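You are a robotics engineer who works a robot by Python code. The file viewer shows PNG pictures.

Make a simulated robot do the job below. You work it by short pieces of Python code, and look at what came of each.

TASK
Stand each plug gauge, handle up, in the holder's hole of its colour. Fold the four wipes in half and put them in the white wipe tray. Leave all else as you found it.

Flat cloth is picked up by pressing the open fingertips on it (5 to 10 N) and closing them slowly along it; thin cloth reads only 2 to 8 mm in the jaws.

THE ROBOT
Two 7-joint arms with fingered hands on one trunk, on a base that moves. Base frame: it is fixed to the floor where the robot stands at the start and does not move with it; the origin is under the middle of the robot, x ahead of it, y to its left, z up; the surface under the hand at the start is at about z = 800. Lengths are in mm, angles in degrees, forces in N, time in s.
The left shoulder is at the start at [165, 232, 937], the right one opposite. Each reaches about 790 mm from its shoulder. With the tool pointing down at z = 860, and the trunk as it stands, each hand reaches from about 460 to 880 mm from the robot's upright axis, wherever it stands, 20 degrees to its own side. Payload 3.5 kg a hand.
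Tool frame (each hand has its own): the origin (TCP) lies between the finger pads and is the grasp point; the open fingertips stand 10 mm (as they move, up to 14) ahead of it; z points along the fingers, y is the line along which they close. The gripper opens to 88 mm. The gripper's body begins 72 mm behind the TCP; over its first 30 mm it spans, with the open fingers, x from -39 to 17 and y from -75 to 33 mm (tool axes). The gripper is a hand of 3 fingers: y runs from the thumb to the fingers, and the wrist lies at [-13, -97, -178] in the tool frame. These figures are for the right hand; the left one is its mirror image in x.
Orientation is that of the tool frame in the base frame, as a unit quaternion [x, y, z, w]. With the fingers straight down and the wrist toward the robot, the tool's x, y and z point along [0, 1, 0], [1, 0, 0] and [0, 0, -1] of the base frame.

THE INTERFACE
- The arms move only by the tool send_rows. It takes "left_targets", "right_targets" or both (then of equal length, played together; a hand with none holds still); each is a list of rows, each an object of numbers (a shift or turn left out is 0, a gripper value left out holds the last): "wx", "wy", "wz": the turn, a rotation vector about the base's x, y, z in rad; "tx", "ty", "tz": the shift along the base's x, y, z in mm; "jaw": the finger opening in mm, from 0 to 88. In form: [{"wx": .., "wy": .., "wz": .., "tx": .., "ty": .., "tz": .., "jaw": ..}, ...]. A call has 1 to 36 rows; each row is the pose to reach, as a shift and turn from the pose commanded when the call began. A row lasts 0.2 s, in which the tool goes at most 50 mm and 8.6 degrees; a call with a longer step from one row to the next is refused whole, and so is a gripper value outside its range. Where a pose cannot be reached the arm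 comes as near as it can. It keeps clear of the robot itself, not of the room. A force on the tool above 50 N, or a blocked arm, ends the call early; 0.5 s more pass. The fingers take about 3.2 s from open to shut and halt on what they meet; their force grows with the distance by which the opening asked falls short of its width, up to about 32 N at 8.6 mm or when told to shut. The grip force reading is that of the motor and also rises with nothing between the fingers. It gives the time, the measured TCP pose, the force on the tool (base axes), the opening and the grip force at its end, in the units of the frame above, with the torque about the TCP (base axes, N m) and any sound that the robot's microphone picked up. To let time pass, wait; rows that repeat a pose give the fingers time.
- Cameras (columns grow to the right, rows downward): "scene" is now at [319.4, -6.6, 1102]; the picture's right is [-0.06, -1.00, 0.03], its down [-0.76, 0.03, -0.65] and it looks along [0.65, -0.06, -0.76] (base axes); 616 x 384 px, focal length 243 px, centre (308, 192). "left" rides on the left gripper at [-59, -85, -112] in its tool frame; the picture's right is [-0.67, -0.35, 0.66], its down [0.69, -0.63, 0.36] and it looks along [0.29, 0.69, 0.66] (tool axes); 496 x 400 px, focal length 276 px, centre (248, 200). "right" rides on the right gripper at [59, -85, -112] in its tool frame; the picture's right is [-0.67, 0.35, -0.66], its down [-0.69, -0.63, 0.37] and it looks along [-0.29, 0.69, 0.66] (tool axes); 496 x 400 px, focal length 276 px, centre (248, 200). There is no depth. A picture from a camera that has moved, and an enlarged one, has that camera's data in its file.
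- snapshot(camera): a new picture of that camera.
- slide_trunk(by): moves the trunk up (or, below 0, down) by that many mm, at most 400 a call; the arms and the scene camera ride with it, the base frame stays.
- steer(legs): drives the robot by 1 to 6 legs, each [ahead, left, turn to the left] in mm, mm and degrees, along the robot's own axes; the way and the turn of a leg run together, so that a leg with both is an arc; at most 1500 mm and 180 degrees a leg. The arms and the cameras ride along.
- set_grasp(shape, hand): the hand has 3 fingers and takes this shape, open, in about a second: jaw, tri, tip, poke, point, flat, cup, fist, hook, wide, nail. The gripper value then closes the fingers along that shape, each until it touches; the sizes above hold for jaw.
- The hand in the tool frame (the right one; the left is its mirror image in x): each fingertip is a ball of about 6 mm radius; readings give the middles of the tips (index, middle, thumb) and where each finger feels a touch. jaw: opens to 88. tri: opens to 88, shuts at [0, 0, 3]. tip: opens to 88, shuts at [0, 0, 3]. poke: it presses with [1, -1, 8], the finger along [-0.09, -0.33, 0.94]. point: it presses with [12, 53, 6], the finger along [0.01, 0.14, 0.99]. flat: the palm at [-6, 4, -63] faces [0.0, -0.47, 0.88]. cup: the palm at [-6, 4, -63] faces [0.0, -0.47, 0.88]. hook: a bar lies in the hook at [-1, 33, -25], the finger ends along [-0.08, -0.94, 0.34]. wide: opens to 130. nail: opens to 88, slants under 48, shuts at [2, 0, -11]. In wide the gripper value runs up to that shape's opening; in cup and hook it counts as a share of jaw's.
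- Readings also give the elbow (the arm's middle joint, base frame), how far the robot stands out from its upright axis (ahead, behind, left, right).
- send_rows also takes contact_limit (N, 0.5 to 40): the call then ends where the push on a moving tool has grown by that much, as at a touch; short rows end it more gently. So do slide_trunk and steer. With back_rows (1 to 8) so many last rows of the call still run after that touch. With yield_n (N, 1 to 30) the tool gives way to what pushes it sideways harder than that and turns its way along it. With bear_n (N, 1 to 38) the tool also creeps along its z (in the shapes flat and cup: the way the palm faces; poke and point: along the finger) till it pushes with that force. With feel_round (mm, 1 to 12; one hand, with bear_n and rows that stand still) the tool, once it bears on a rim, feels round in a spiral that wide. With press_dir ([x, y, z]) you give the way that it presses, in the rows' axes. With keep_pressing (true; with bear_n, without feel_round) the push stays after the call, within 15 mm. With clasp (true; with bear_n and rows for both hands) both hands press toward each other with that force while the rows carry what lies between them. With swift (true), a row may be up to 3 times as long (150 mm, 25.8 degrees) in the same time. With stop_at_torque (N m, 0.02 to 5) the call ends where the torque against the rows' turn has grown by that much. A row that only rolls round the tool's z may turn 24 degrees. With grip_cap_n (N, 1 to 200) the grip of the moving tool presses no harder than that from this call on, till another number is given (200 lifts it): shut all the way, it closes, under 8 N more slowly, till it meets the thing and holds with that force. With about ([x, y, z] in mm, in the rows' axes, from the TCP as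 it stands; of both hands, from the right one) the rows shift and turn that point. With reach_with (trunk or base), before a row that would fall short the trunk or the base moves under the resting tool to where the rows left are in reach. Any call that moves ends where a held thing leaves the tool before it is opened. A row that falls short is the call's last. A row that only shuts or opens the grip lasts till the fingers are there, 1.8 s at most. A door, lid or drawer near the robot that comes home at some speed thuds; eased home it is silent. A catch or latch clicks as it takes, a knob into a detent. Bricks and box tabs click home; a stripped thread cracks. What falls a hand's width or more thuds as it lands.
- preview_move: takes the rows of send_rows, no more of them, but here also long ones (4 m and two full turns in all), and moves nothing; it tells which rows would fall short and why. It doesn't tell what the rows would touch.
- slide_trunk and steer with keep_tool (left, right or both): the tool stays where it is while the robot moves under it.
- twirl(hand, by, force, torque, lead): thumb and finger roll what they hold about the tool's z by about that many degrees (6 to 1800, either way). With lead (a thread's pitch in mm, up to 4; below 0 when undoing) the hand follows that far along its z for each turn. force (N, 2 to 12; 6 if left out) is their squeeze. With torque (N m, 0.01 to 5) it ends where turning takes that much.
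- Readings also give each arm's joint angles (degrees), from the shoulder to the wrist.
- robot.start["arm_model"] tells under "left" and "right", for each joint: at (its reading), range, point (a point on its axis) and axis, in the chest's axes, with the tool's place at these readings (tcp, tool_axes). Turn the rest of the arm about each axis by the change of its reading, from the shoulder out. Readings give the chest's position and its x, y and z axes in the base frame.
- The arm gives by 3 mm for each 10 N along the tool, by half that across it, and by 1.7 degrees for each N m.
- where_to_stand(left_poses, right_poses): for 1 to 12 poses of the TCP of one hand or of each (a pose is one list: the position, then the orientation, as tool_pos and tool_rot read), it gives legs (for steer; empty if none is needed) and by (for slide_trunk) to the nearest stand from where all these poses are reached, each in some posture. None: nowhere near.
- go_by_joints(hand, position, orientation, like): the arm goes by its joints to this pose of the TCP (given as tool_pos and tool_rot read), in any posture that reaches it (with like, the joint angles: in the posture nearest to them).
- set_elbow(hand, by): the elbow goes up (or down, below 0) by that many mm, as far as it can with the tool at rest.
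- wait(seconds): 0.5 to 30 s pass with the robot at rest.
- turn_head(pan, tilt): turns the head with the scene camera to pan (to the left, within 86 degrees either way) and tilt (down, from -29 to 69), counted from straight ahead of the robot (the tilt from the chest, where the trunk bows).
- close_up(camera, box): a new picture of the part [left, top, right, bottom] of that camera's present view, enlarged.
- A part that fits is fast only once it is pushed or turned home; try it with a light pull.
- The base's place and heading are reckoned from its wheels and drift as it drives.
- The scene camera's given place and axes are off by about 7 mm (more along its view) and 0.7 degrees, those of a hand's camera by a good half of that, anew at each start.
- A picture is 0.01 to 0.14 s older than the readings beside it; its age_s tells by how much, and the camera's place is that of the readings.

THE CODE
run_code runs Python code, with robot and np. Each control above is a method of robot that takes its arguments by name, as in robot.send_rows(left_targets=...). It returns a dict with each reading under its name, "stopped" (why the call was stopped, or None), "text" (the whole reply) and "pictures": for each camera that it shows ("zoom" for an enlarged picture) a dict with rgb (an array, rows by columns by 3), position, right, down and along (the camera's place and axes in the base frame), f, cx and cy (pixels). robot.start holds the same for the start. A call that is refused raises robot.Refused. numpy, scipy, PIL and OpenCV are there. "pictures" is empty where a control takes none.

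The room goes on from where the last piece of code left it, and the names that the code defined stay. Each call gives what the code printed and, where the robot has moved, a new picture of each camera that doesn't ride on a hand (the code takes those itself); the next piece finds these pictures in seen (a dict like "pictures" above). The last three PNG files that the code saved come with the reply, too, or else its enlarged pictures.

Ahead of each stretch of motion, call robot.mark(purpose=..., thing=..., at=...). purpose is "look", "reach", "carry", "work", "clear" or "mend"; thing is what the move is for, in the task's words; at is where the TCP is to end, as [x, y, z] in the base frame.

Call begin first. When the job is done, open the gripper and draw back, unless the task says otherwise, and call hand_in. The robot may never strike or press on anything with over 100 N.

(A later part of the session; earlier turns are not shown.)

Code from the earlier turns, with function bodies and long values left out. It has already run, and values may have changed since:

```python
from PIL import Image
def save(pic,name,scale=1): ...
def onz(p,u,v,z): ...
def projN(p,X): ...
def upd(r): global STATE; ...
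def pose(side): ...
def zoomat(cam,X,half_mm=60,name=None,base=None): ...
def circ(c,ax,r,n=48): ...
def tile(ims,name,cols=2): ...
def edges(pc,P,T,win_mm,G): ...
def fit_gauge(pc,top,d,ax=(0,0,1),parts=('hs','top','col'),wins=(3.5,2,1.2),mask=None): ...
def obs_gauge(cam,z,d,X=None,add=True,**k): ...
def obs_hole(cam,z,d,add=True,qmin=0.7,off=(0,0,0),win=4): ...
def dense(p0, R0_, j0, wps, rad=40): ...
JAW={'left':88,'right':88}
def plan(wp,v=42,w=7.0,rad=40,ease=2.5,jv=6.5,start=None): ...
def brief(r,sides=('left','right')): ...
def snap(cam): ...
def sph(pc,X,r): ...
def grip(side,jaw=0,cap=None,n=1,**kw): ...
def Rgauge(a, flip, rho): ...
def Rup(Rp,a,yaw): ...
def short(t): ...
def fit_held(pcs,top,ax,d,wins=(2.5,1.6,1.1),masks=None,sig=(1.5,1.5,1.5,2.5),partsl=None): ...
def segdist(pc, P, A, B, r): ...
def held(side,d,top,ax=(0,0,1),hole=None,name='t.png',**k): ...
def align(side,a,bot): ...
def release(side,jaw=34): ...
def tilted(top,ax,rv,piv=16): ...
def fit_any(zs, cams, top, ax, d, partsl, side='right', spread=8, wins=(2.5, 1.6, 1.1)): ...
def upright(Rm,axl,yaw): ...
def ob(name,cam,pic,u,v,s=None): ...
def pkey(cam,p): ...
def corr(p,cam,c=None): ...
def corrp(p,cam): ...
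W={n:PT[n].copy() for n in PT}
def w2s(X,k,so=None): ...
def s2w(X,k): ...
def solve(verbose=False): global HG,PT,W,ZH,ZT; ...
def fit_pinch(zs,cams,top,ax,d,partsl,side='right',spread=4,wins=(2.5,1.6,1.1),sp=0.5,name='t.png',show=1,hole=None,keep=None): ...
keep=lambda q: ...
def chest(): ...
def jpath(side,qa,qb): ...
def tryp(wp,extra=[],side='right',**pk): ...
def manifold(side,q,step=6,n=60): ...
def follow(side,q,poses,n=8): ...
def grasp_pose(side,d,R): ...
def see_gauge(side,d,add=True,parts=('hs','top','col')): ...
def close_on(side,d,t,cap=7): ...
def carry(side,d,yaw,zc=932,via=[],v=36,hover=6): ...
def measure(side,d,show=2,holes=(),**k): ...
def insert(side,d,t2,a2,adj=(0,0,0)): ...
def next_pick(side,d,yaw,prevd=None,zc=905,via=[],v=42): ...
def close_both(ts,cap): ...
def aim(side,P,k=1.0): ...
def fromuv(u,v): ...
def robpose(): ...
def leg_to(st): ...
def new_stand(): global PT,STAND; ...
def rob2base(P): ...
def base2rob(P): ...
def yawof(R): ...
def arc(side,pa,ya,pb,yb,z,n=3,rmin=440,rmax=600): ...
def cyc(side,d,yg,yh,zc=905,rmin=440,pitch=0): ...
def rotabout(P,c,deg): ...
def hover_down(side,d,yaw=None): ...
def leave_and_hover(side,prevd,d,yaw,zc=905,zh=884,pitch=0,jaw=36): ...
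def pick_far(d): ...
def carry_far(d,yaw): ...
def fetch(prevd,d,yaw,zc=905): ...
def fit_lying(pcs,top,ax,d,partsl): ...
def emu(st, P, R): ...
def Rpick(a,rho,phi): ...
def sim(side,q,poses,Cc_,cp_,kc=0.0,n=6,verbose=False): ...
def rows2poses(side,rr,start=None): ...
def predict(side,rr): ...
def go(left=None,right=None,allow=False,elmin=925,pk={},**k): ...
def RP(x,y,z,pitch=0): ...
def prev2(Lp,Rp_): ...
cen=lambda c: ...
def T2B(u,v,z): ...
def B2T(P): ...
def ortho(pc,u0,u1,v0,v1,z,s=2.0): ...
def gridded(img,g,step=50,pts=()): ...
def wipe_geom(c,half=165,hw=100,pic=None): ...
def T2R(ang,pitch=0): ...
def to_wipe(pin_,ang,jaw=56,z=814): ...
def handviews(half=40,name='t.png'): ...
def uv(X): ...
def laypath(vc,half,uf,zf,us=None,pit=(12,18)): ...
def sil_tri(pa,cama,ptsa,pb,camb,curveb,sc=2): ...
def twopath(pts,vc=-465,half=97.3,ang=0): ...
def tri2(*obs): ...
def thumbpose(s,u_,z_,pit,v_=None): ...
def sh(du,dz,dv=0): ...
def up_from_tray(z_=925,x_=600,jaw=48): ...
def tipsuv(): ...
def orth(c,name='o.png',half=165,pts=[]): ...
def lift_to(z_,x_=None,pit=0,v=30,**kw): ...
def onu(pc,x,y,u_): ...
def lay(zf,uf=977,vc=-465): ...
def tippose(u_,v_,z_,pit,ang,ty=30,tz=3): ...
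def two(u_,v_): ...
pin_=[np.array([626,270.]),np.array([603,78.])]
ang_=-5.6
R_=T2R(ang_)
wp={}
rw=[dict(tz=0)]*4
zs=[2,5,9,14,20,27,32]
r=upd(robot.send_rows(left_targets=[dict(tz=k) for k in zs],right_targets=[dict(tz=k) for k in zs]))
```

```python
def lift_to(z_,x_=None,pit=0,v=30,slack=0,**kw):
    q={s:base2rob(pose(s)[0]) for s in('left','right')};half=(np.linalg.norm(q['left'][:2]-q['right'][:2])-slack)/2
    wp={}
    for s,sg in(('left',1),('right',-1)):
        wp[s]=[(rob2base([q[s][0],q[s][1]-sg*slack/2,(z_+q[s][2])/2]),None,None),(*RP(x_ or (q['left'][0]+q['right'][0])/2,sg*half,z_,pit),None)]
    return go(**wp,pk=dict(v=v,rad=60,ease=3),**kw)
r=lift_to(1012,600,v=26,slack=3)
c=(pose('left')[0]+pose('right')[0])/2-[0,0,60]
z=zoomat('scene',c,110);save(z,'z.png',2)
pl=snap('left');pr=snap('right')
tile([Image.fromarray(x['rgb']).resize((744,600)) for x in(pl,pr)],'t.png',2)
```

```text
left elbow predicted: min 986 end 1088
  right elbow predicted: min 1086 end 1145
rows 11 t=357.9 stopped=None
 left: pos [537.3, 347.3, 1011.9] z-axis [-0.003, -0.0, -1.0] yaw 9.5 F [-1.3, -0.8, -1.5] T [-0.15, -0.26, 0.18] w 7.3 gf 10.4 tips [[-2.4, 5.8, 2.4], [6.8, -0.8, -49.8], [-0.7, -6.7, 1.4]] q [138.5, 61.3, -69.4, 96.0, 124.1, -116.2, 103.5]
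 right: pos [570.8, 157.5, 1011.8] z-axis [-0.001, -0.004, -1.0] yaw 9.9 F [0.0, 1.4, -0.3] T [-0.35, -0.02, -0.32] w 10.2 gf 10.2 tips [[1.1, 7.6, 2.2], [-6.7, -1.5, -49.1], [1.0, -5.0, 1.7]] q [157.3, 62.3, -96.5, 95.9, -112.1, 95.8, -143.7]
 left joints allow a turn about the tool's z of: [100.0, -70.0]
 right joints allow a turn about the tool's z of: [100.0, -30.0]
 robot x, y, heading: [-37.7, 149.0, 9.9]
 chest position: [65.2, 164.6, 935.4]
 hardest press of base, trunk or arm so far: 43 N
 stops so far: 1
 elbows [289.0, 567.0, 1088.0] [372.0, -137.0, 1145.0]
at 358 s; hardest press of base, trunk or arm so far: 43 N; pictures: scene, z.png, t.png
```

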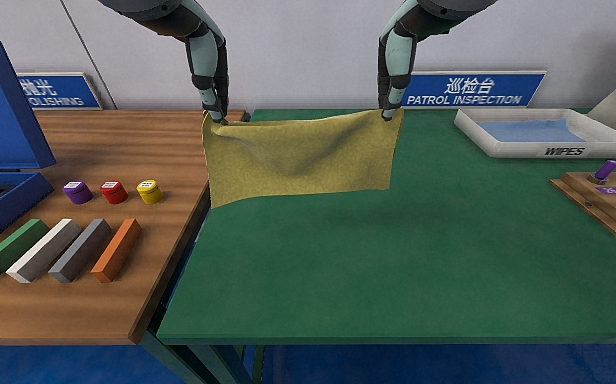

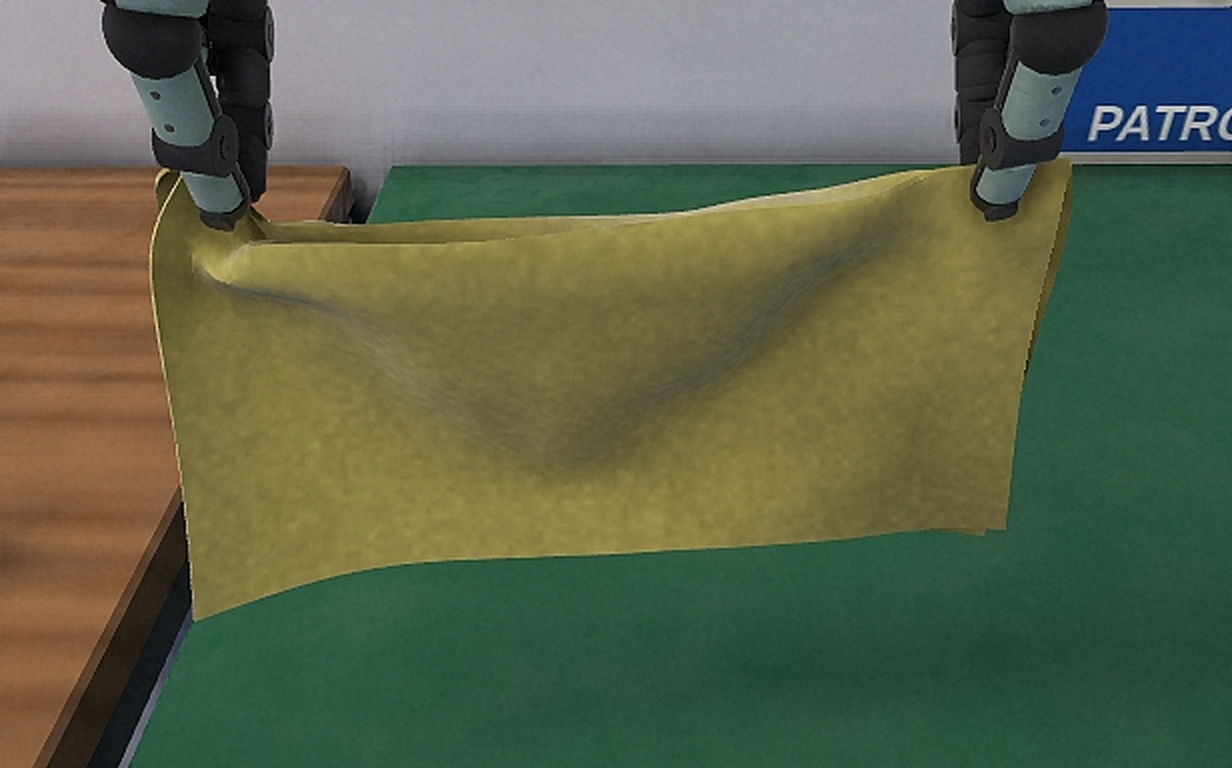

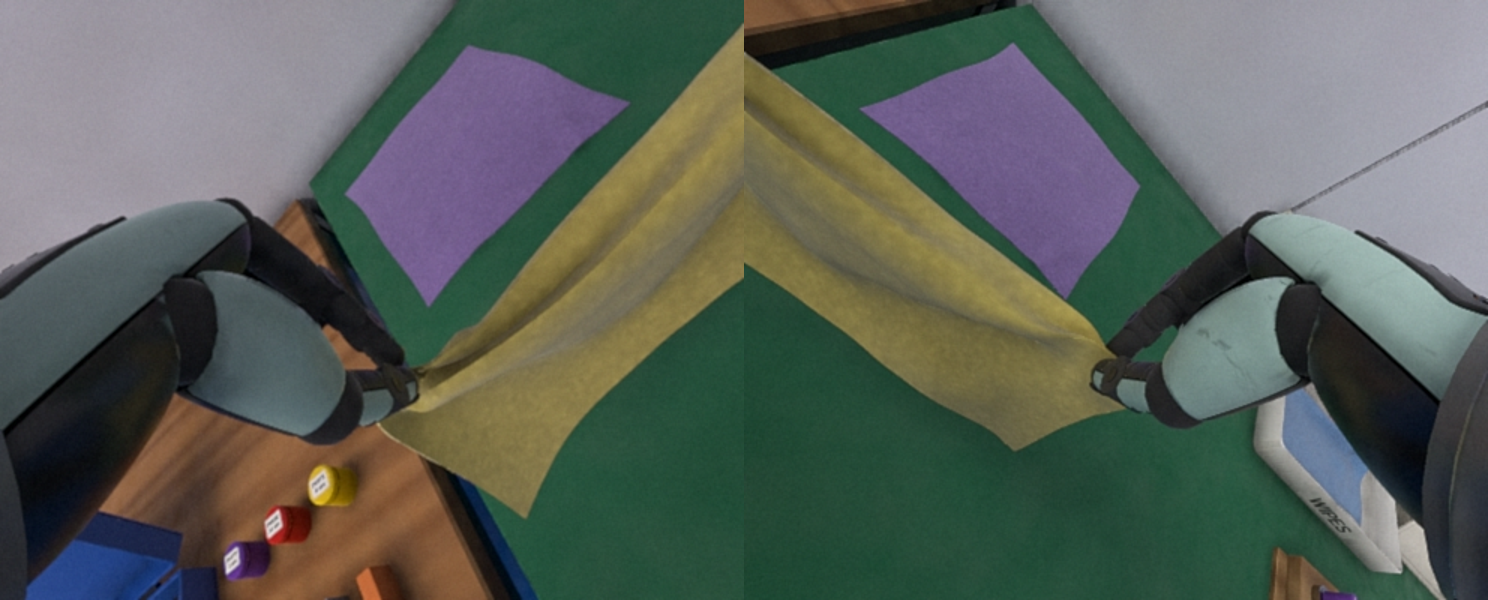

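```python
for nm,a_,cam,pic,b_ in(('nl',(194,621),'left',pl,(527,518)),('nr',(1005,528),'right',pr,(272,451)),('l edge',(152,262),'left',pl,(378,425))):
    print(nm,B2T(tri2((z,'scene',a_[0]/2,a_[1]/2),(pic,cam,b_[0]/1.5,b_[1]/1.5))))
print(B2T(pose('left')[0]),B2T(pose('right')[0]))
X=pose('left')[0]-[0,0,15]
save(zoomat('left',X,35),'a.png',2);save(zoomat('scene',X,35),'b.png',2)
```

```text
nl [551.7 273.1 894. ]
nr [583.   28.3 902.2]
l edge [588.1 271.2 990.2]
[ 588.1  245.5 1011.9] [ 588.5   52.7 1011.8]
at 358 s; hardest press of base, trunk or arm so far: 43 N; pictures: a.png, b.png
```

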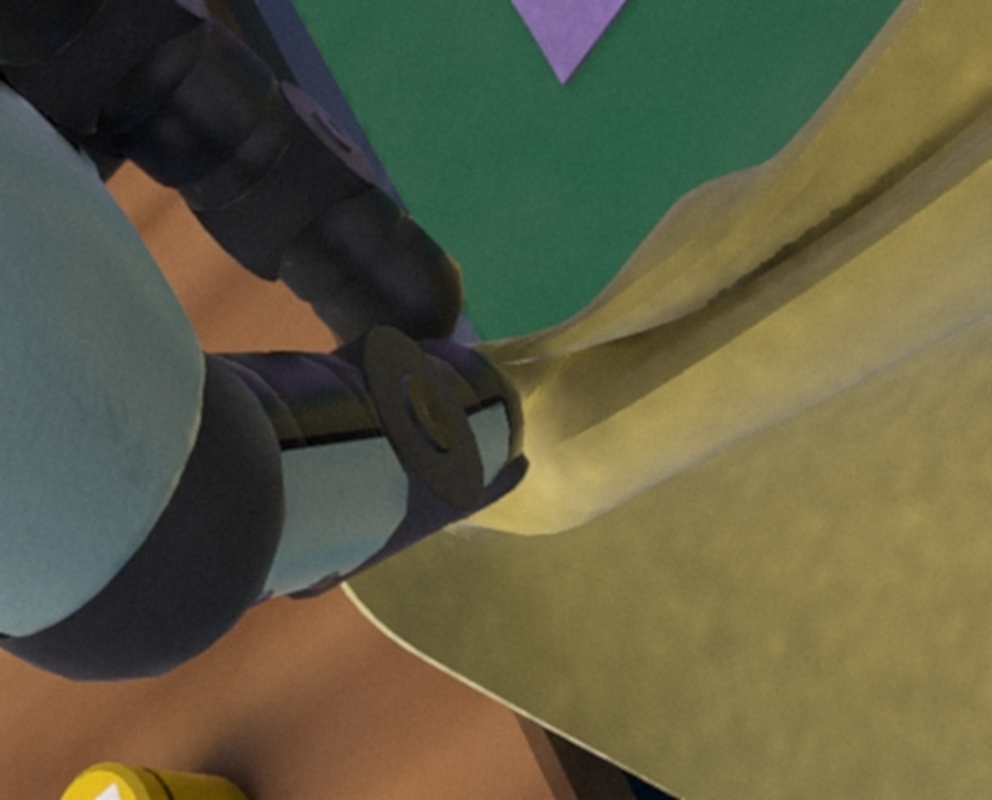

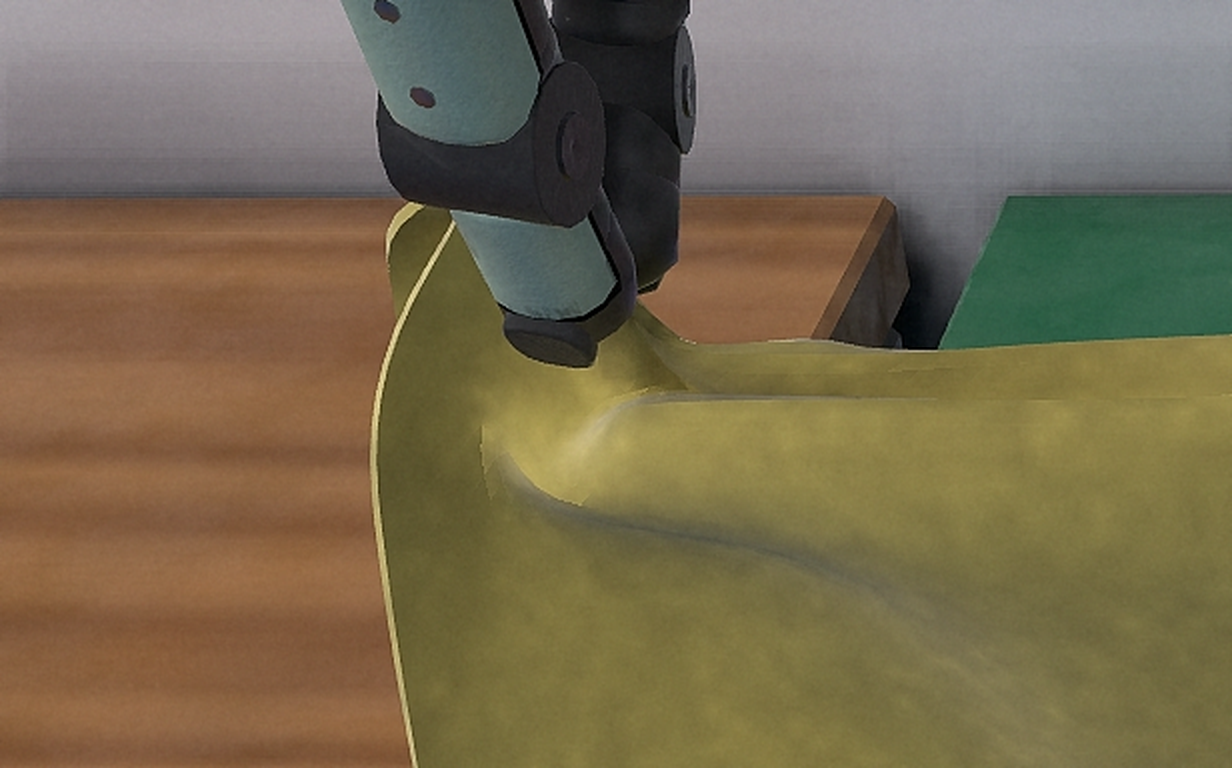

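```python
robot.mark(purpose='carry',thing='yellow wipe',at=[float(x) for x in T2B(975,-562,833)])
lg=leg_to((180,-468,0));print(lg);r=upd(robot.steer(legs=[lg]));brief(r);assert not r['stopped']
new_stand()
ps=snap('scene');save(ps,'a_scene.png',2);pc=corr(ps,'scene')
for n in ('c_pur_fr','c_pur_nr','c_pur_fl','screw'): print(n,np.round(2*projN(pc,PT[n]),1))
```

```text
[191.92913377953352, -617.0153527830736, -0.08519879006516184]
t=362.5 stopped=None
 left: pos [839.9, -227.8, 1011.9] z-axis [-0.003, -0.0, -1.0] yaw 10.6 F [-1.5, -1.4, -1.1] T [-0.11, -0.26, 0.23] w 7.3 gf 9.7 tips [[-2.4, 5.8, 2.4], [6.8, -0.8, -49.8], [-0.7, -6.7, 1.4]] q [138.6, 61.4, -69.4, 96.1, 124.1, -116.3, 103.6]
 right: pos [876.9, -417.1, 1011.5] z-axis [-0.001, -0.004, -1.0] yaw 10.9 F [-0.7, 2.6, 0.3] T [-0.52, -0.17, -0.03] w 10.2 gf 10.1 tips [[1.1, 7.6, 2.2], [-6.7, -1.5, -49.1], [1.0, -5.0, 1.7]] q [157.3, 62.4, -96.5, 96.0, -112.1, 95.8, -143.7]
 robot x, y, heading: [268.8, -436.7, 10.9]
 chest position: [371.5, -418.6, 935.3]
 hardest press of base, trunk or arm so far: 43 N
 stops so far: 1
c_pur_fr [214.9 309.5]
c_pur_nr [ 24. 471.]
c_pur_fl [ 15.2 311.3]
screw [460.6 632.8]
at 363 s; hardest press of base, trunk or arm so far: 43 N; pictures: scene, a_scene.png
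```

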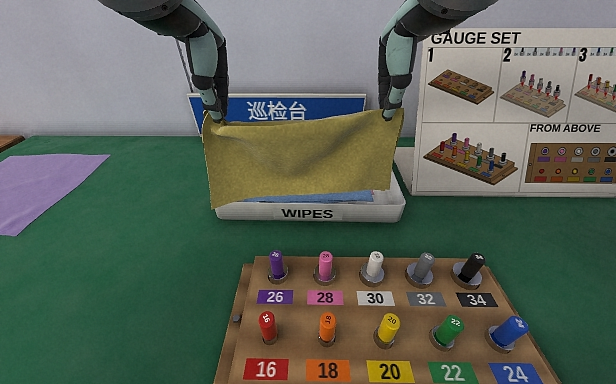

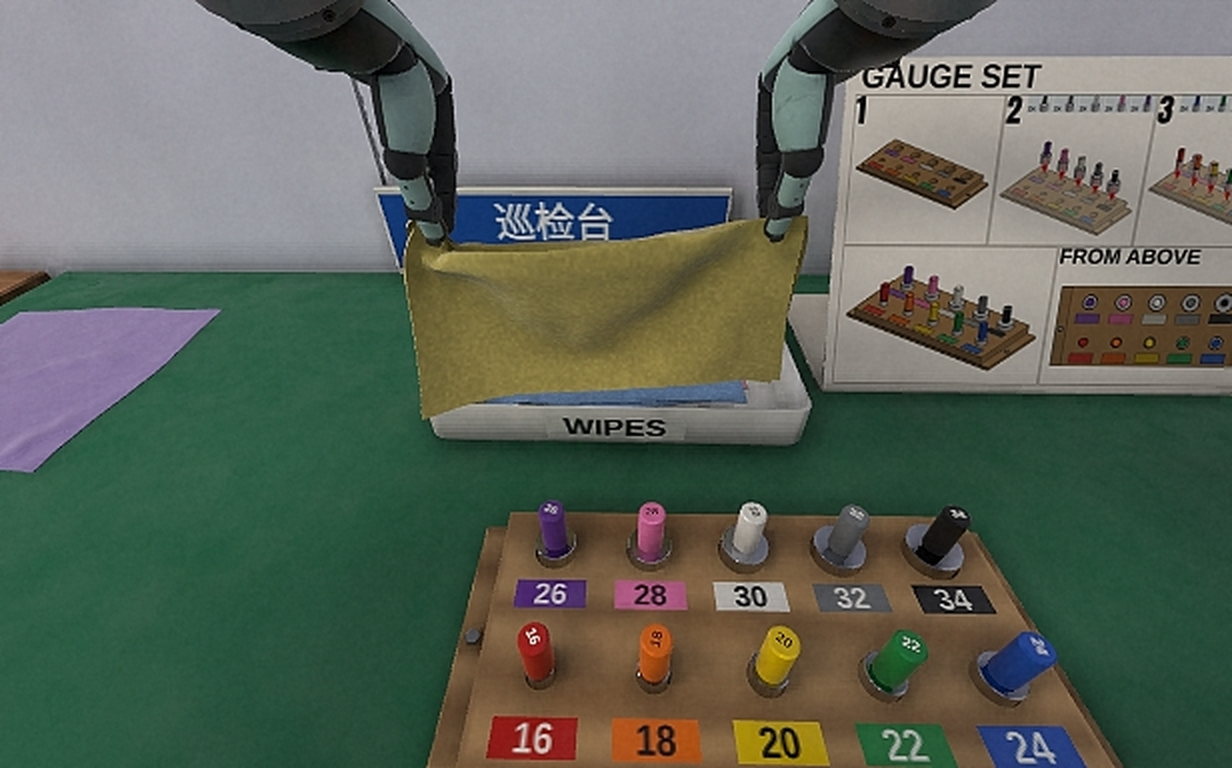

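```python
ob('c_pur_fr','scene',ps,221/2,310/2,0.6);ob('c_pur_nr','scene',ps,33/2,472/2,0.6);ob('screw','scene',ps,473.5/2,635.5/2,0.6);ob('c_pur_fl','scene',ps,19/2,312.5/2,0.8)
solve();pc=corr(ps,'scene')
for nm,px,z_ in(('nl base',(439,441),801),('nr base',(797,444),801),('card bl',(822,391),801)):
    print(nm,B2T(onz(pc,px[0]/2,px[1]/2,z_)))
for s in('left','right'):print(s,B2T(pose(s)[0]))
def lay(zf,uf=977,vc=-465):
    half=np.linalg.norm(pose('left')[0][:2]-pose('right')[0][:2])/2
    wp=twopath([(776,952,0),(830,924,0),(905,888,1),(958,zf+19,3),(uf,zf,3)],vc=vc,half=half)
    return go(**wp,pk=dict(v=22,rad=20,ease=3),hold=1)
r=lay(832)
z=zoomat('scene',T2B(921,-465,810),125);save(z,'z.png',2)
```

```text
cal {'scene': [2.33, -3.04, -2.75, 0.0, 0.16, 0.37], 'left': [-0.05, 2.36, 5.46, -0.29, -0.03, -0.07], 'right': [-3.12, 2.23, -7.11, 0.05, -0.39, 0.28]} zt,hg,zh [800.5  61.9 826.4] rms 0.39 stand [-2.09, -5.8, -0.29] last pose err [0.0, 0.0, 0.01, -0.0, 0.0, 0.0]
nl base [ 818.6 -305.5  801. ]
nr base [ 818.  -626.5  801. ]
card bl [ 890.9 -671.3  801. ]
left [ 788.8 -364.5 1011.9]
right [ 792.7 -557.4 1011.5]
  left elbow predicted: min 963 end 963
  right elbow predicted: min 1026 end 1026
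rows 18 t=368.4 stopped=None
 left: pos [1025.3, -199.0, 832.8] z-axis [0.052, 0.009, -0.999] yaw 9.8 F [-0.9, 0.9, 0.4] T [-0.23, -0.12, 0.06] w 7.6 gf 9.5 tips [[-2.4, 5.8, 2.4], [6.8, -0.8, -49.8], [-0.7, -6.7, 1.4]] q [115.0, 41.4, -67.4, 61.7, 85.7, -83.7, 71.6]
 right: pos [1058.6, -388.9, 833.2] z-axis [0.053, 0.01, -0.999] yaw 10.0 F [-1.2, 2.1, -1.2] T [-0.37, -0.38, -0.17] w 10.2 gf 10.1 tips [[1.1, 7.6, 2.2], [-6.7, -1.5, -49.1], [1.0, -5.0, 1.7]] q [129.2, 45.3, -97.1, 64.6, -118.1, 67.7, -142.9]
 left joints allow a turn about the tool's z of: [60.0, -50.0]
 right joints allow a turn about the tool's z of: [50.0, -20.0]
 robot x, y, heading: [268.9, -436.7, 10.9]
 chest position: [372.0, -418.1, 935.3]
 hardest press of base, trunk or arm so far: 43 N
 stops so far: 1
 elbows [664.0, -68.0, 966.0] [762.0, -639.0, 1027.0]
at 368 s; hardest press of base, trunk or arm so far: 43 N; pictures: scene, z.png
```

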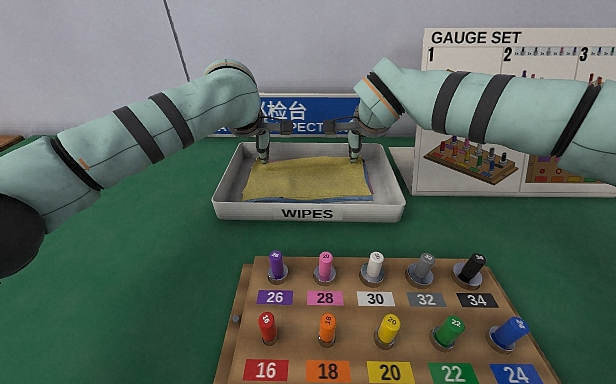

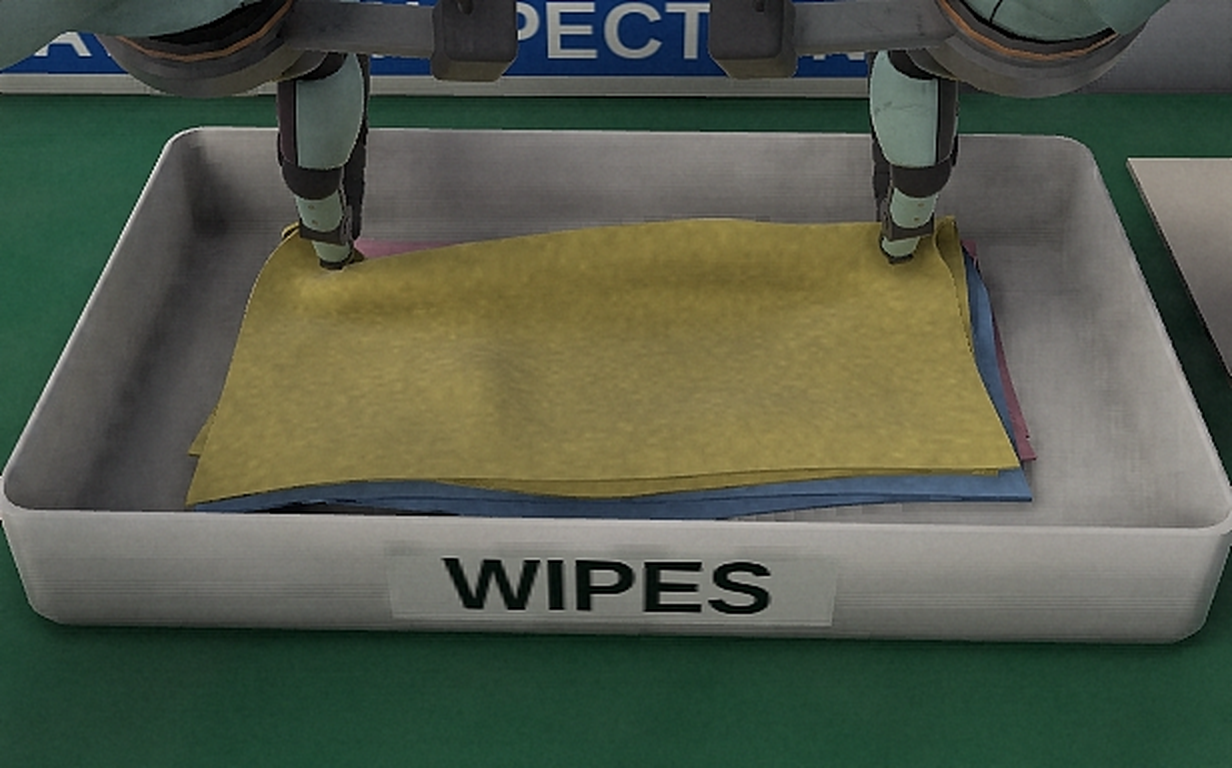

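```python
robot.mark(purpose='clear',thing='yellow wipe',at=[float(x) for x in RP(765,-98,890)[0]])
r=upd(robot.send_rows(left_targets=[dict(jaw=20)],right_targets=[dict(jaw=20)]));JAW.update(left=20,right=20);brief(r)
assert min(r['left_gripper_width'],r['right_gripper_width'])>14
wp={}
for s,sg in(('left',1),('right',-1)):
    q=base2rob(pose(s)[0]);wp[s]=[(rob2base([q[0]-4,q[1],q[2]+32]),None,28),(*RP(765,sg*98,892),48)]
r=go(**wp,pk=dict(v=22,rad=20,ease=2))
z=zoomat('scene',T2B(931,-465,810),125);save(z,'z.png',2)
print(prev2([RP(775,98,809),RP(775,98,900),RP(600,98,1012)],[RP(775,-98,809),RP(775,-98,900),RP(600,-98,1012)]))
```

```text
t=369.5 stopped=None
 left: pos [1025.4, -199.0, 832.7] z-axis [0.052, 0.009, -0.999] yaw 9.8 F [-0.7, 1.0, 0.4] T [-0.24, -0.12, 0.05] w 20.8 gf 0.2 tips [[-0.1, 15.8, 2.8], [7.0, -3.4, -39.6], [-0.4, -16.3, 2.7]] q [115.0, 41.4, -67.4, 61.7, 85.7, -83.7, 71.7]
 right: pos [1058.7, -388.9, 832.9] z-axis [0.053, 0.01, -0.999] yaw 10.0 F [-1.0, 2.0, -1.2] T [-0.36, -0.37, -0.16] w 21.4 gf 0.1 tips [[0.9, 15.1, 3.6], [-8.2, -3.0, -40.2], [0.8, -17.5, 3.2]] q [129.1, 45.3, -97.1, 64.6, -118.1, 67.7, -142.9]
 left_mean force: [-0.76, 0.96, 0.38]
 right_mean force: [-1.1, 2.09, -1.18]
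 left joints allow a turn about the tool's z of: [60.0, -50.0]
 right joints allow a turn about the tool's z of: [50.0, -20.0]
 robot x, y, heading: [268.9, -436.7, 10.9]
 chest position: [372.1, -418.1, 935.3]
 hardest press of base, trunk or arm so far: 43 N
 stops so far: 1
  left elbow predicted: min 967 end 997
  right elbow predicted: min 1029 end 1057
rows 5 t=371.1 stopped=None
 left: pos [1001.2, -194.4, 891.5] z-axis [0.0, -0.003, -1.0] yaw 11.0 F [-0.6, 0.0, -1.2] T [-0.25, -0.18, -0.01] w 45.9 gf 0.0 tips [[0.0, 28.7, 3.3], [7.0, -3.4, -39.6], [0.5, -29.7, 1.9]] q [120.1, 44.0, -65.0, 63.2, 95.2, -95.0, 74.5]
 right: pos [1038.5, -387.2, 891.8] z-axis [-0.0, 0.003, -1.0] yaw 11.0 F [0.7, 0.3, -0.3] T [-0.16, -0.15, -0.11] w 45.5 gf 0.0 tips [[0.2, 28.7, 3.1], [-8.2, -3.0, -40.2], [-0.4, -30.7, 4.0]] q [135.4, 45.9, -96.5, 63.0, -112.5, 76.0, -151.9]
 left joints allow a turn about the tool's z of: [60.0, -50.0]
 right joints allow a turn about the tool's z of: [50.0, -10.0]
 robot x, y, heading: [268.9, -436.7, 10.9]
 chest position: [372.1, -418.1, 935.3]
 hardest press of base, trunk or arm so far: 43 N
 stops so far: 1
 elbows [657.0, -63.0, 996.0] [751.0, -637.0, 1058.0]
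every row is in reach
at 371 s; hardest press of base, trunk or arm so far: 43 N; pictures: scene, z.png
```

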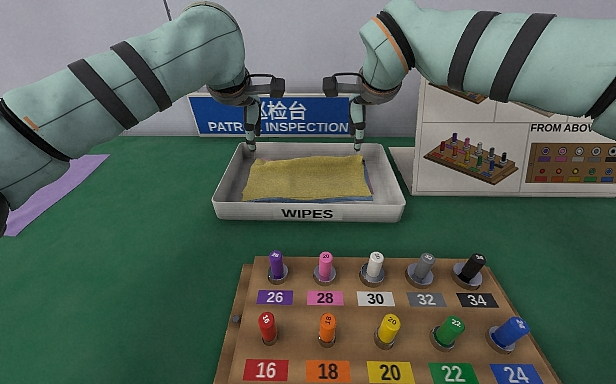

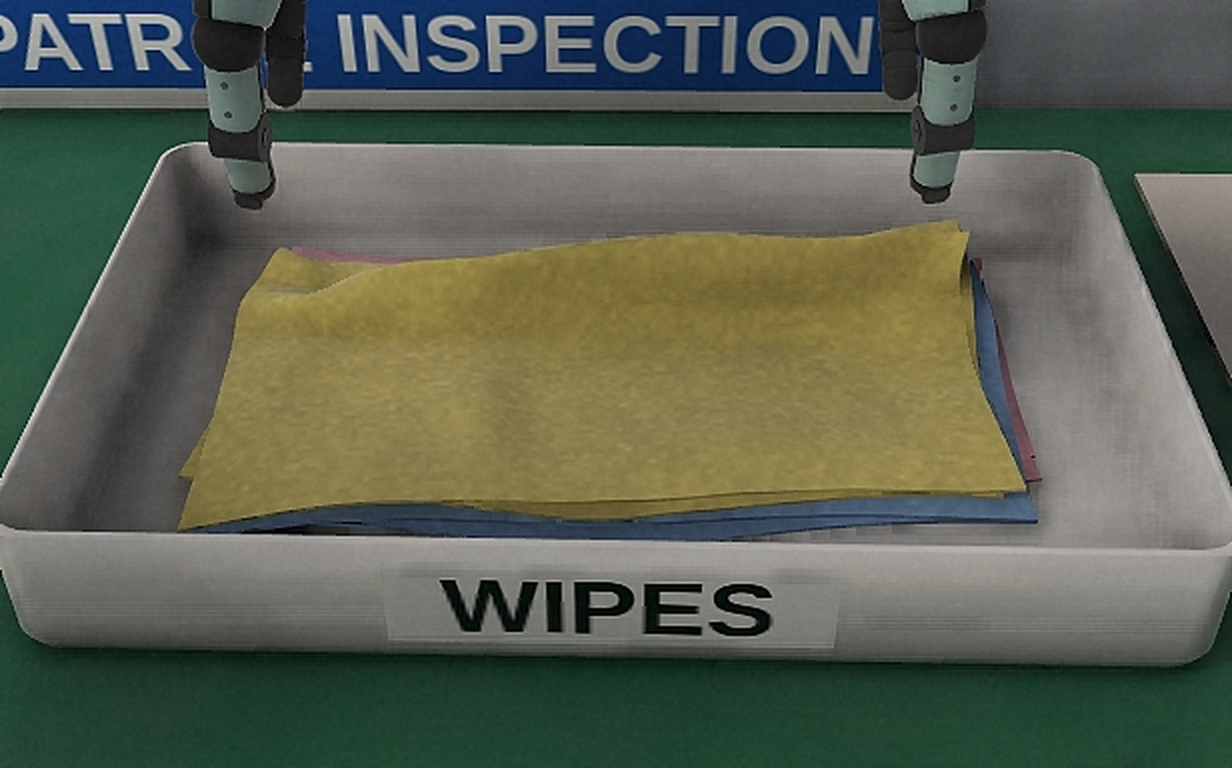

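```python
print(cen('pur'))
robot.mark(purpose='reach',thing='purple wipe',at=[float(x) for x in T2B(907,57,811)])
lg=leg_to((138,152,0));print(lg);r=upd(robot.steer(legs=[lg]));brief(r);assert not r['stopped']
new_stand()
ps=snap('scene');save(ps,'a_scene.png',2);pc=corr(ps,'scene')
for n in W:
    if n.startswith('c_pur') or 'screw' in n: print(n,np.round(2*projN(pc,PT[n]),1))
```

```text
[905.3 154.9 801.9]
[-46.56148408368483, 624.5313529935615, -1.067891423466948]
t=374.9 stopped=None
 left: pos [849.3, 390.0, 891.8] z-axis [0.0, -0.003, -1.0] yaw 9.0 F [-1.3, -0.4, -1.8] T [-0.15, -0.22, 0.07] w 46.5 gf 0.0 tips [[0.0, 28.7, 3.3], [7.0, -3.4, -39.6], [-0.6, -30.9, 2.0]] q [120.2, 44.1, -65.1, 63.3, 95.2, -95.0, 74.6]
 right: pos [880.1, 195.9, 891.8] z-axis [-0.001, -0.004, -1.0] yaw 9.1 F [0.4, 0.6, -0.1] T [-0.27, -0.11, -0.12] w 45.5 gf 0.0 tips [[0.2, 28.7, 3.1], [-8.2, -3.0, -40.2], [-0.4, -30.7, 4.0]] q [135.6, 45.8, -96.7, 62.9, -112.6, 76.3, -152.1]
 robot x, y, heading: [109.9, 170.8, 9.0]
 chest position: [213.2, 187.9, 935.3]
 hardest press of base, trunk or arm so far: 43 N
 stops so far: 1
c_pur_fl [503.5 294.4]
c_pur_fr [693.5 289.4]
c_pur_nl [465.5 440.8]
c_pur_nr [739.5 429.8]
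screw [1353.4  543.7]
at 375 s; hardest press of base, trunk or arm so far: 43 N; pictures: scene, a_scene.png
```

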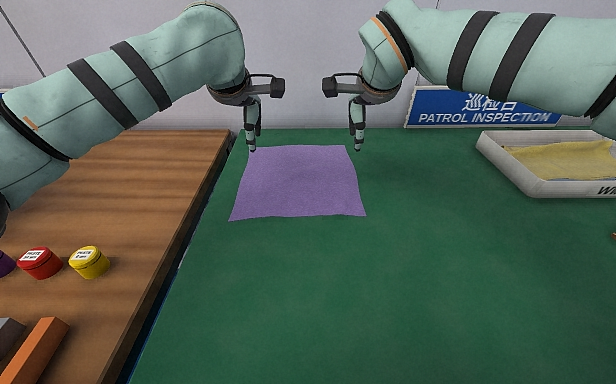

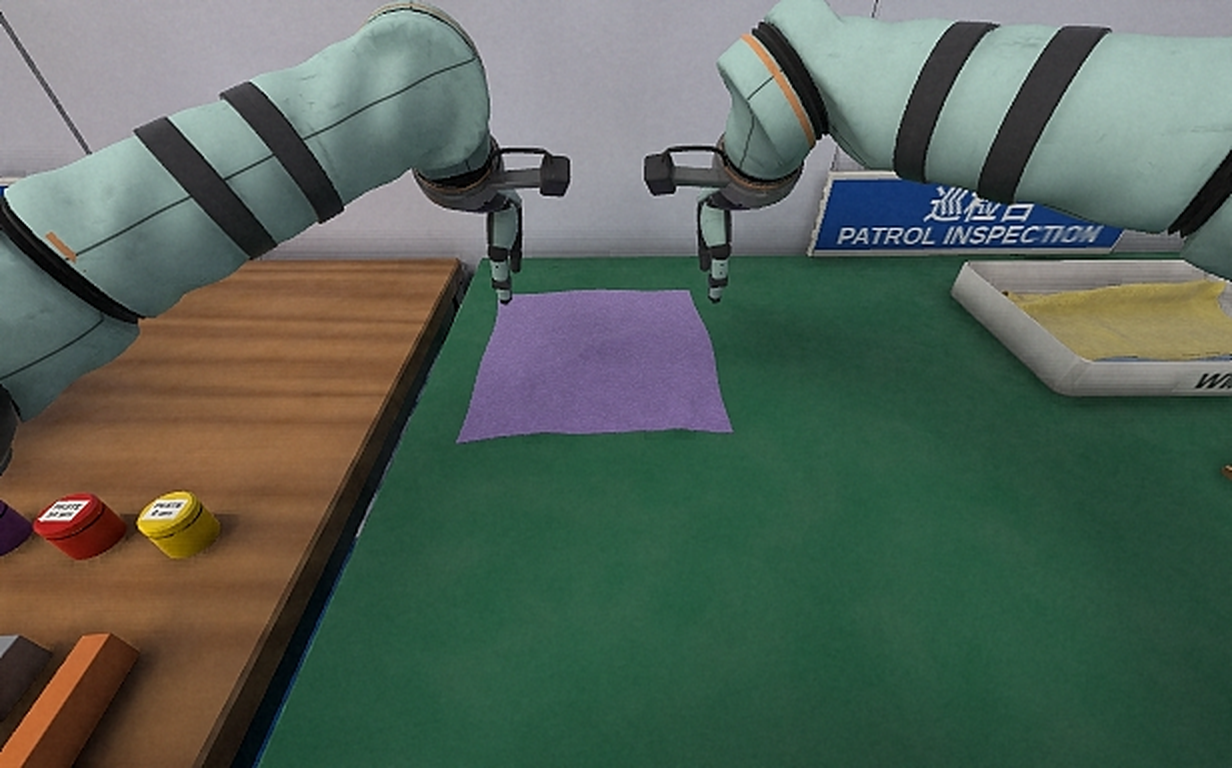

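```python
ob('c_pur_fr','scene',ps,690/2,290.5/2,0.6);ob('c_pur_nr','scene',ps,733/2,432/2,0.6);ob('c_pur_nl','scene',ps,456.5/2,443/2,0.6)
solve()
pin_,ang_,im=wipe_geom(cen('pur')[:2],hw=94);(im if hasattr(im,'save') else Image.fromarray(im)).save('o.png')
# cross-check of the corners with the hand cameras
for s in('left','right'):
    pic=snap(s);pc=corr(pic,s);img,g=ortho(pc,905-165,905+165,155-165,155+165,802);im=gridded(img,g,pts=pin_+[B2T(PT['c_pur_'+k])[:2] for k in('nl','nr','fl','fr')]);(im if hasattr(im,'save') else Image.fromarray(im)).save(s+'_o.png')
```

```text
cal {'scene': [2.35, -3.03, -2.75, 0.01, 0.16, 0.37], 'left': [-0.06, 2.35, 5.43, -0.29, -0.03, -0.07], 'right': [-3.11, 2.23, -7.13, 0.05, -0.39, 0.29]} zt,hg,zh [800.6  61.9 826.4] rms 0.39 stand [-3.45, 4.05, -0.54] last pose err [0.0, -0.0, -0.03, 0.0, 0.0, 0.0]
centre [909.2 151.8] angle 0.6 size 262.26715863790497 239.6253586330128 mid width 251 pinch [array([904.7, 244.7]), array([910.8,  56.7])]
at 375 s; hardest press of base, trunk or arm so far: 43 N; pictures: o.png, left_o.png, right_o.png
```

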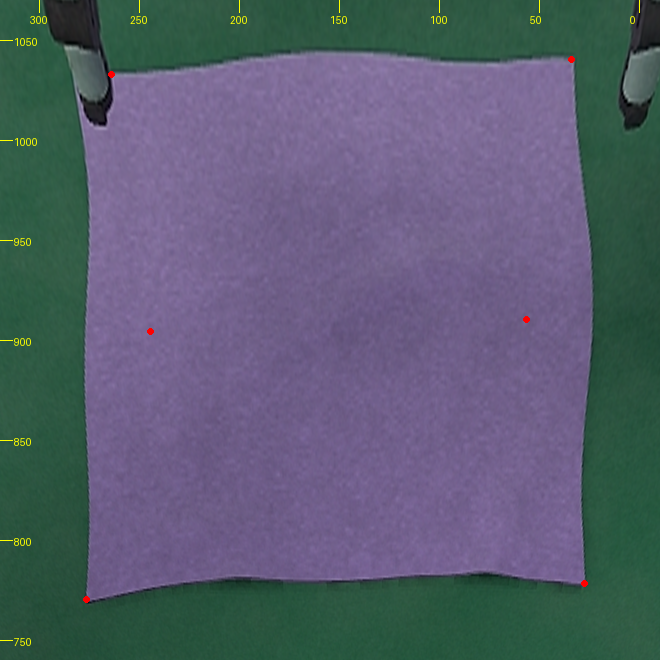

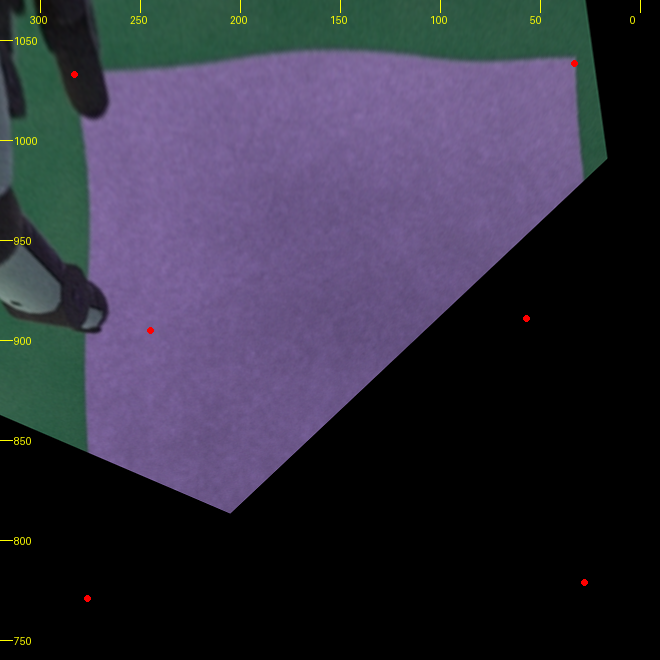

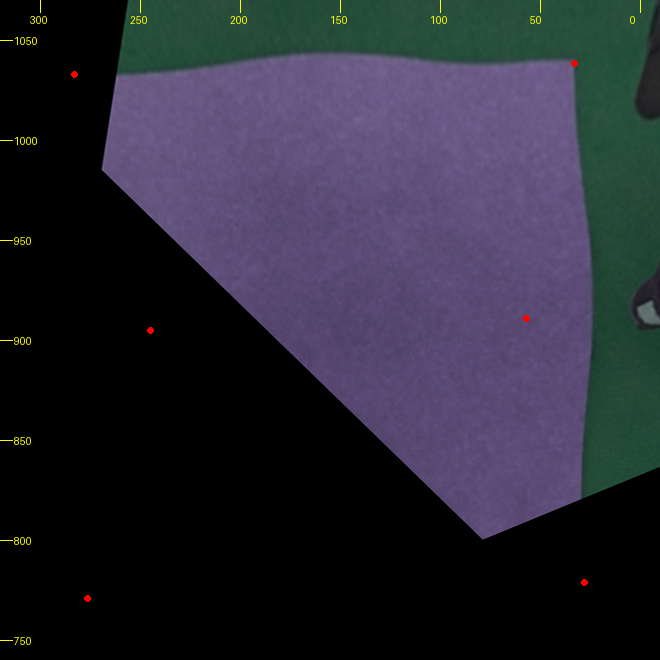

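```python
ang_=1.6
r=to_wipe(pin_,ang_,jaw=48,z=813.5)
robot.mark(purpose='work',thing='purple wipe',at=[float(x) for x in RP(600,-94,1012)[0]])
rw=[dict(tz=0)]*4
r=upd(robot.send_rows(left_targets=rw,right_targets=rw,bear_n=6,grip_cap_n=10));brief(r);tipsuv()
assert min(r['left_contact_force'][2],r['right_contact_force'][2])>3.5 and not r['stopped']
r=upd(robot.send_rows(left_targets=[dict(jaw=0)],right_targets=[dict(jaw=0)],bear_n=6,grip_cap_n=10));JAW.update(left=0,right=0);brief(r)
tipsuv()
handviews(35,'t.png');orth((908,152),pts=pin_)
```

```text
left elbow predicted: min 958 end 958
  right elbow predicted: min 1019 end 1019
rows 8 t=376.7 stopped=None
 left: pos [845.9, 396.9, 813.1] z-axis [-0.003, -0.0, -1.0] yaw 11.3 F [-2.1, -0.9, 1.3] T [-0.26, -0.24, 0.15] w 46.5 gf 0.0 tips [[0.0, 28.7, 3.3], [7.0, -3.4, -39.6], [-0.6, -30.9, 2.0]] q [112.1, 45.7, -67.1, 70.4, 87.4, -89.1, 80.1]
 right: pos [882.6, 214.7, 813.6] z-axis [0.0, 0.0, -1.0] yaw 11.3 F [0.3, 1.0, 0.3] T [-0.23, 0.12, 0.16] w 45.9 gf 0.0 tips [[0.2, 28.7, 3.1], [-8.2, -3.0, -40.2], [-0.4, -30.7, 4.0]] q [128.2, 43.1, -96.9, 65.0, -116.1, 68.0, -144.6]
 left joints allow a turn about the tool's z of: [70.0, -60.0]
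 right joints allow a turn about the tool's z of: [50.0, -20.0]
 robot x, y, heading: [109.9, 170.8, 9.0]
 chest position: [213.2, 187.6, 935.3]
 hardest press of base, trunk or arm so far: 43 N
 stops so far: 1
 elbows [508.0, 551.0, 957.0] [598.0, -36.0, 1021.0]
t=377.8 stopped=None
 left: pos [845.2, 396.9, 810.6] z-axis [0.003, 0.0, -1.0] yaw 11.3 F [-1.2, -1.2, 5.1] T [-0.11, -0.26, 0.11] w 46.5 gf 0.0 tips [[-0.4, 29.2, 2.5], [7.0, -3.4, -39.6], [-0.6, -30.9, 2.0]] q [111.6, 45.6, -67.1, 70.3, 86.9, -88.7, 80.0]
 right: pos [882.7, 214.5, 809.9] z-axis [0.0, 0.0, -1.0] yaw 11.3 F [0.2, 0.8, 6.5] T [-0.3, 0.16, 0.14] w 46.2 gf 0.1 tips [[0.2, 28.7, 3.1], [-8.2, -3.0, -40.2], [0.3, -31.5, 1.4]] q [127.6, 42.8, -96.9, 64.5, -116.1, 67.5, -144.6]
 left_mean force: [-1.49, -1.21, 2.19]
 right_mean force: [0.71, 1.19, 3.1]
 left joints allow a turn about the tool's z of: [70.0, -60.0]
 right joints allow a turn about the tool's z of: [50.0, -20.0]
 robot x, y, heading: [109.9, 170.8, 9.0]
 chest position: [211.8, 187.2, 935.8]
 hardest press of base, trunk or arm so far: 43 N
 stops so far: 1
left [[933.1, 244.0, 808.2], [900.2, 250.5, 850.2], [873.1, 242.1, 808.5]]
right [[939.0, 58.5, 806.8], [907.5, 49.2, 850.1], [878.8, 56.9, 808.5]]
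t=381.3 stopped=None
 left: pos [844.8, 396.7, 809.6] z-axis [0.002, -0.001, -1.0] yaw 11.3 F [0.3, -2.2, 6.5] T [-0.04, -0.06, 0.1] w 12.5 gf 10.0 tips [[-1.7, 7.0, 2.2], [7.7, -1.8, -49.7], [-1.3, -5.0, 0.2]] q [111.5, 45.5, -67.1, 70.3, 86.7, -88.5, 80.1]
 right: pos [882.3, 214.5, 808.5] z-axis [0.003, 0.003, -1.0] yaw 11.3 F [-0.7, 1.6, 7.8] T [-0.23, -0.17, -0.02] w 15.8 gf 10.1 tips [[0.2, 10.0, 0.3], [-6.4, -1.9, -49.1], [0.8, -3.9, -0.4]] q [127.4, 42.8, -96.9, 64.8, -116.4, 67.2, -144.0]
 left joints allow a turn about the tool's z of: [70.0, -60.0]
 right joints allow a turn about the tool's z of: [50.0, -20.0]
 robot x, y, heading: [109.9, 170.8, 9.0]
 chest position: [211.1, 187.1, 935.8]
 hardest press of base, trunk or arm so far: 43 N
 stops so far: 1
left [[910.6, 241.9, 807.4], [901.4, 251.2, 859.3], [898.6, 242.0, 809.4]]
right [[919.9, 58.0, 808.2], [908.0, 51.0, 857.6], [906.0, 58.2, 808.9]]
at 381 s; hardest press of base, trunk or arm so far: 43 N; pictures: scene, t.png, o.png
```

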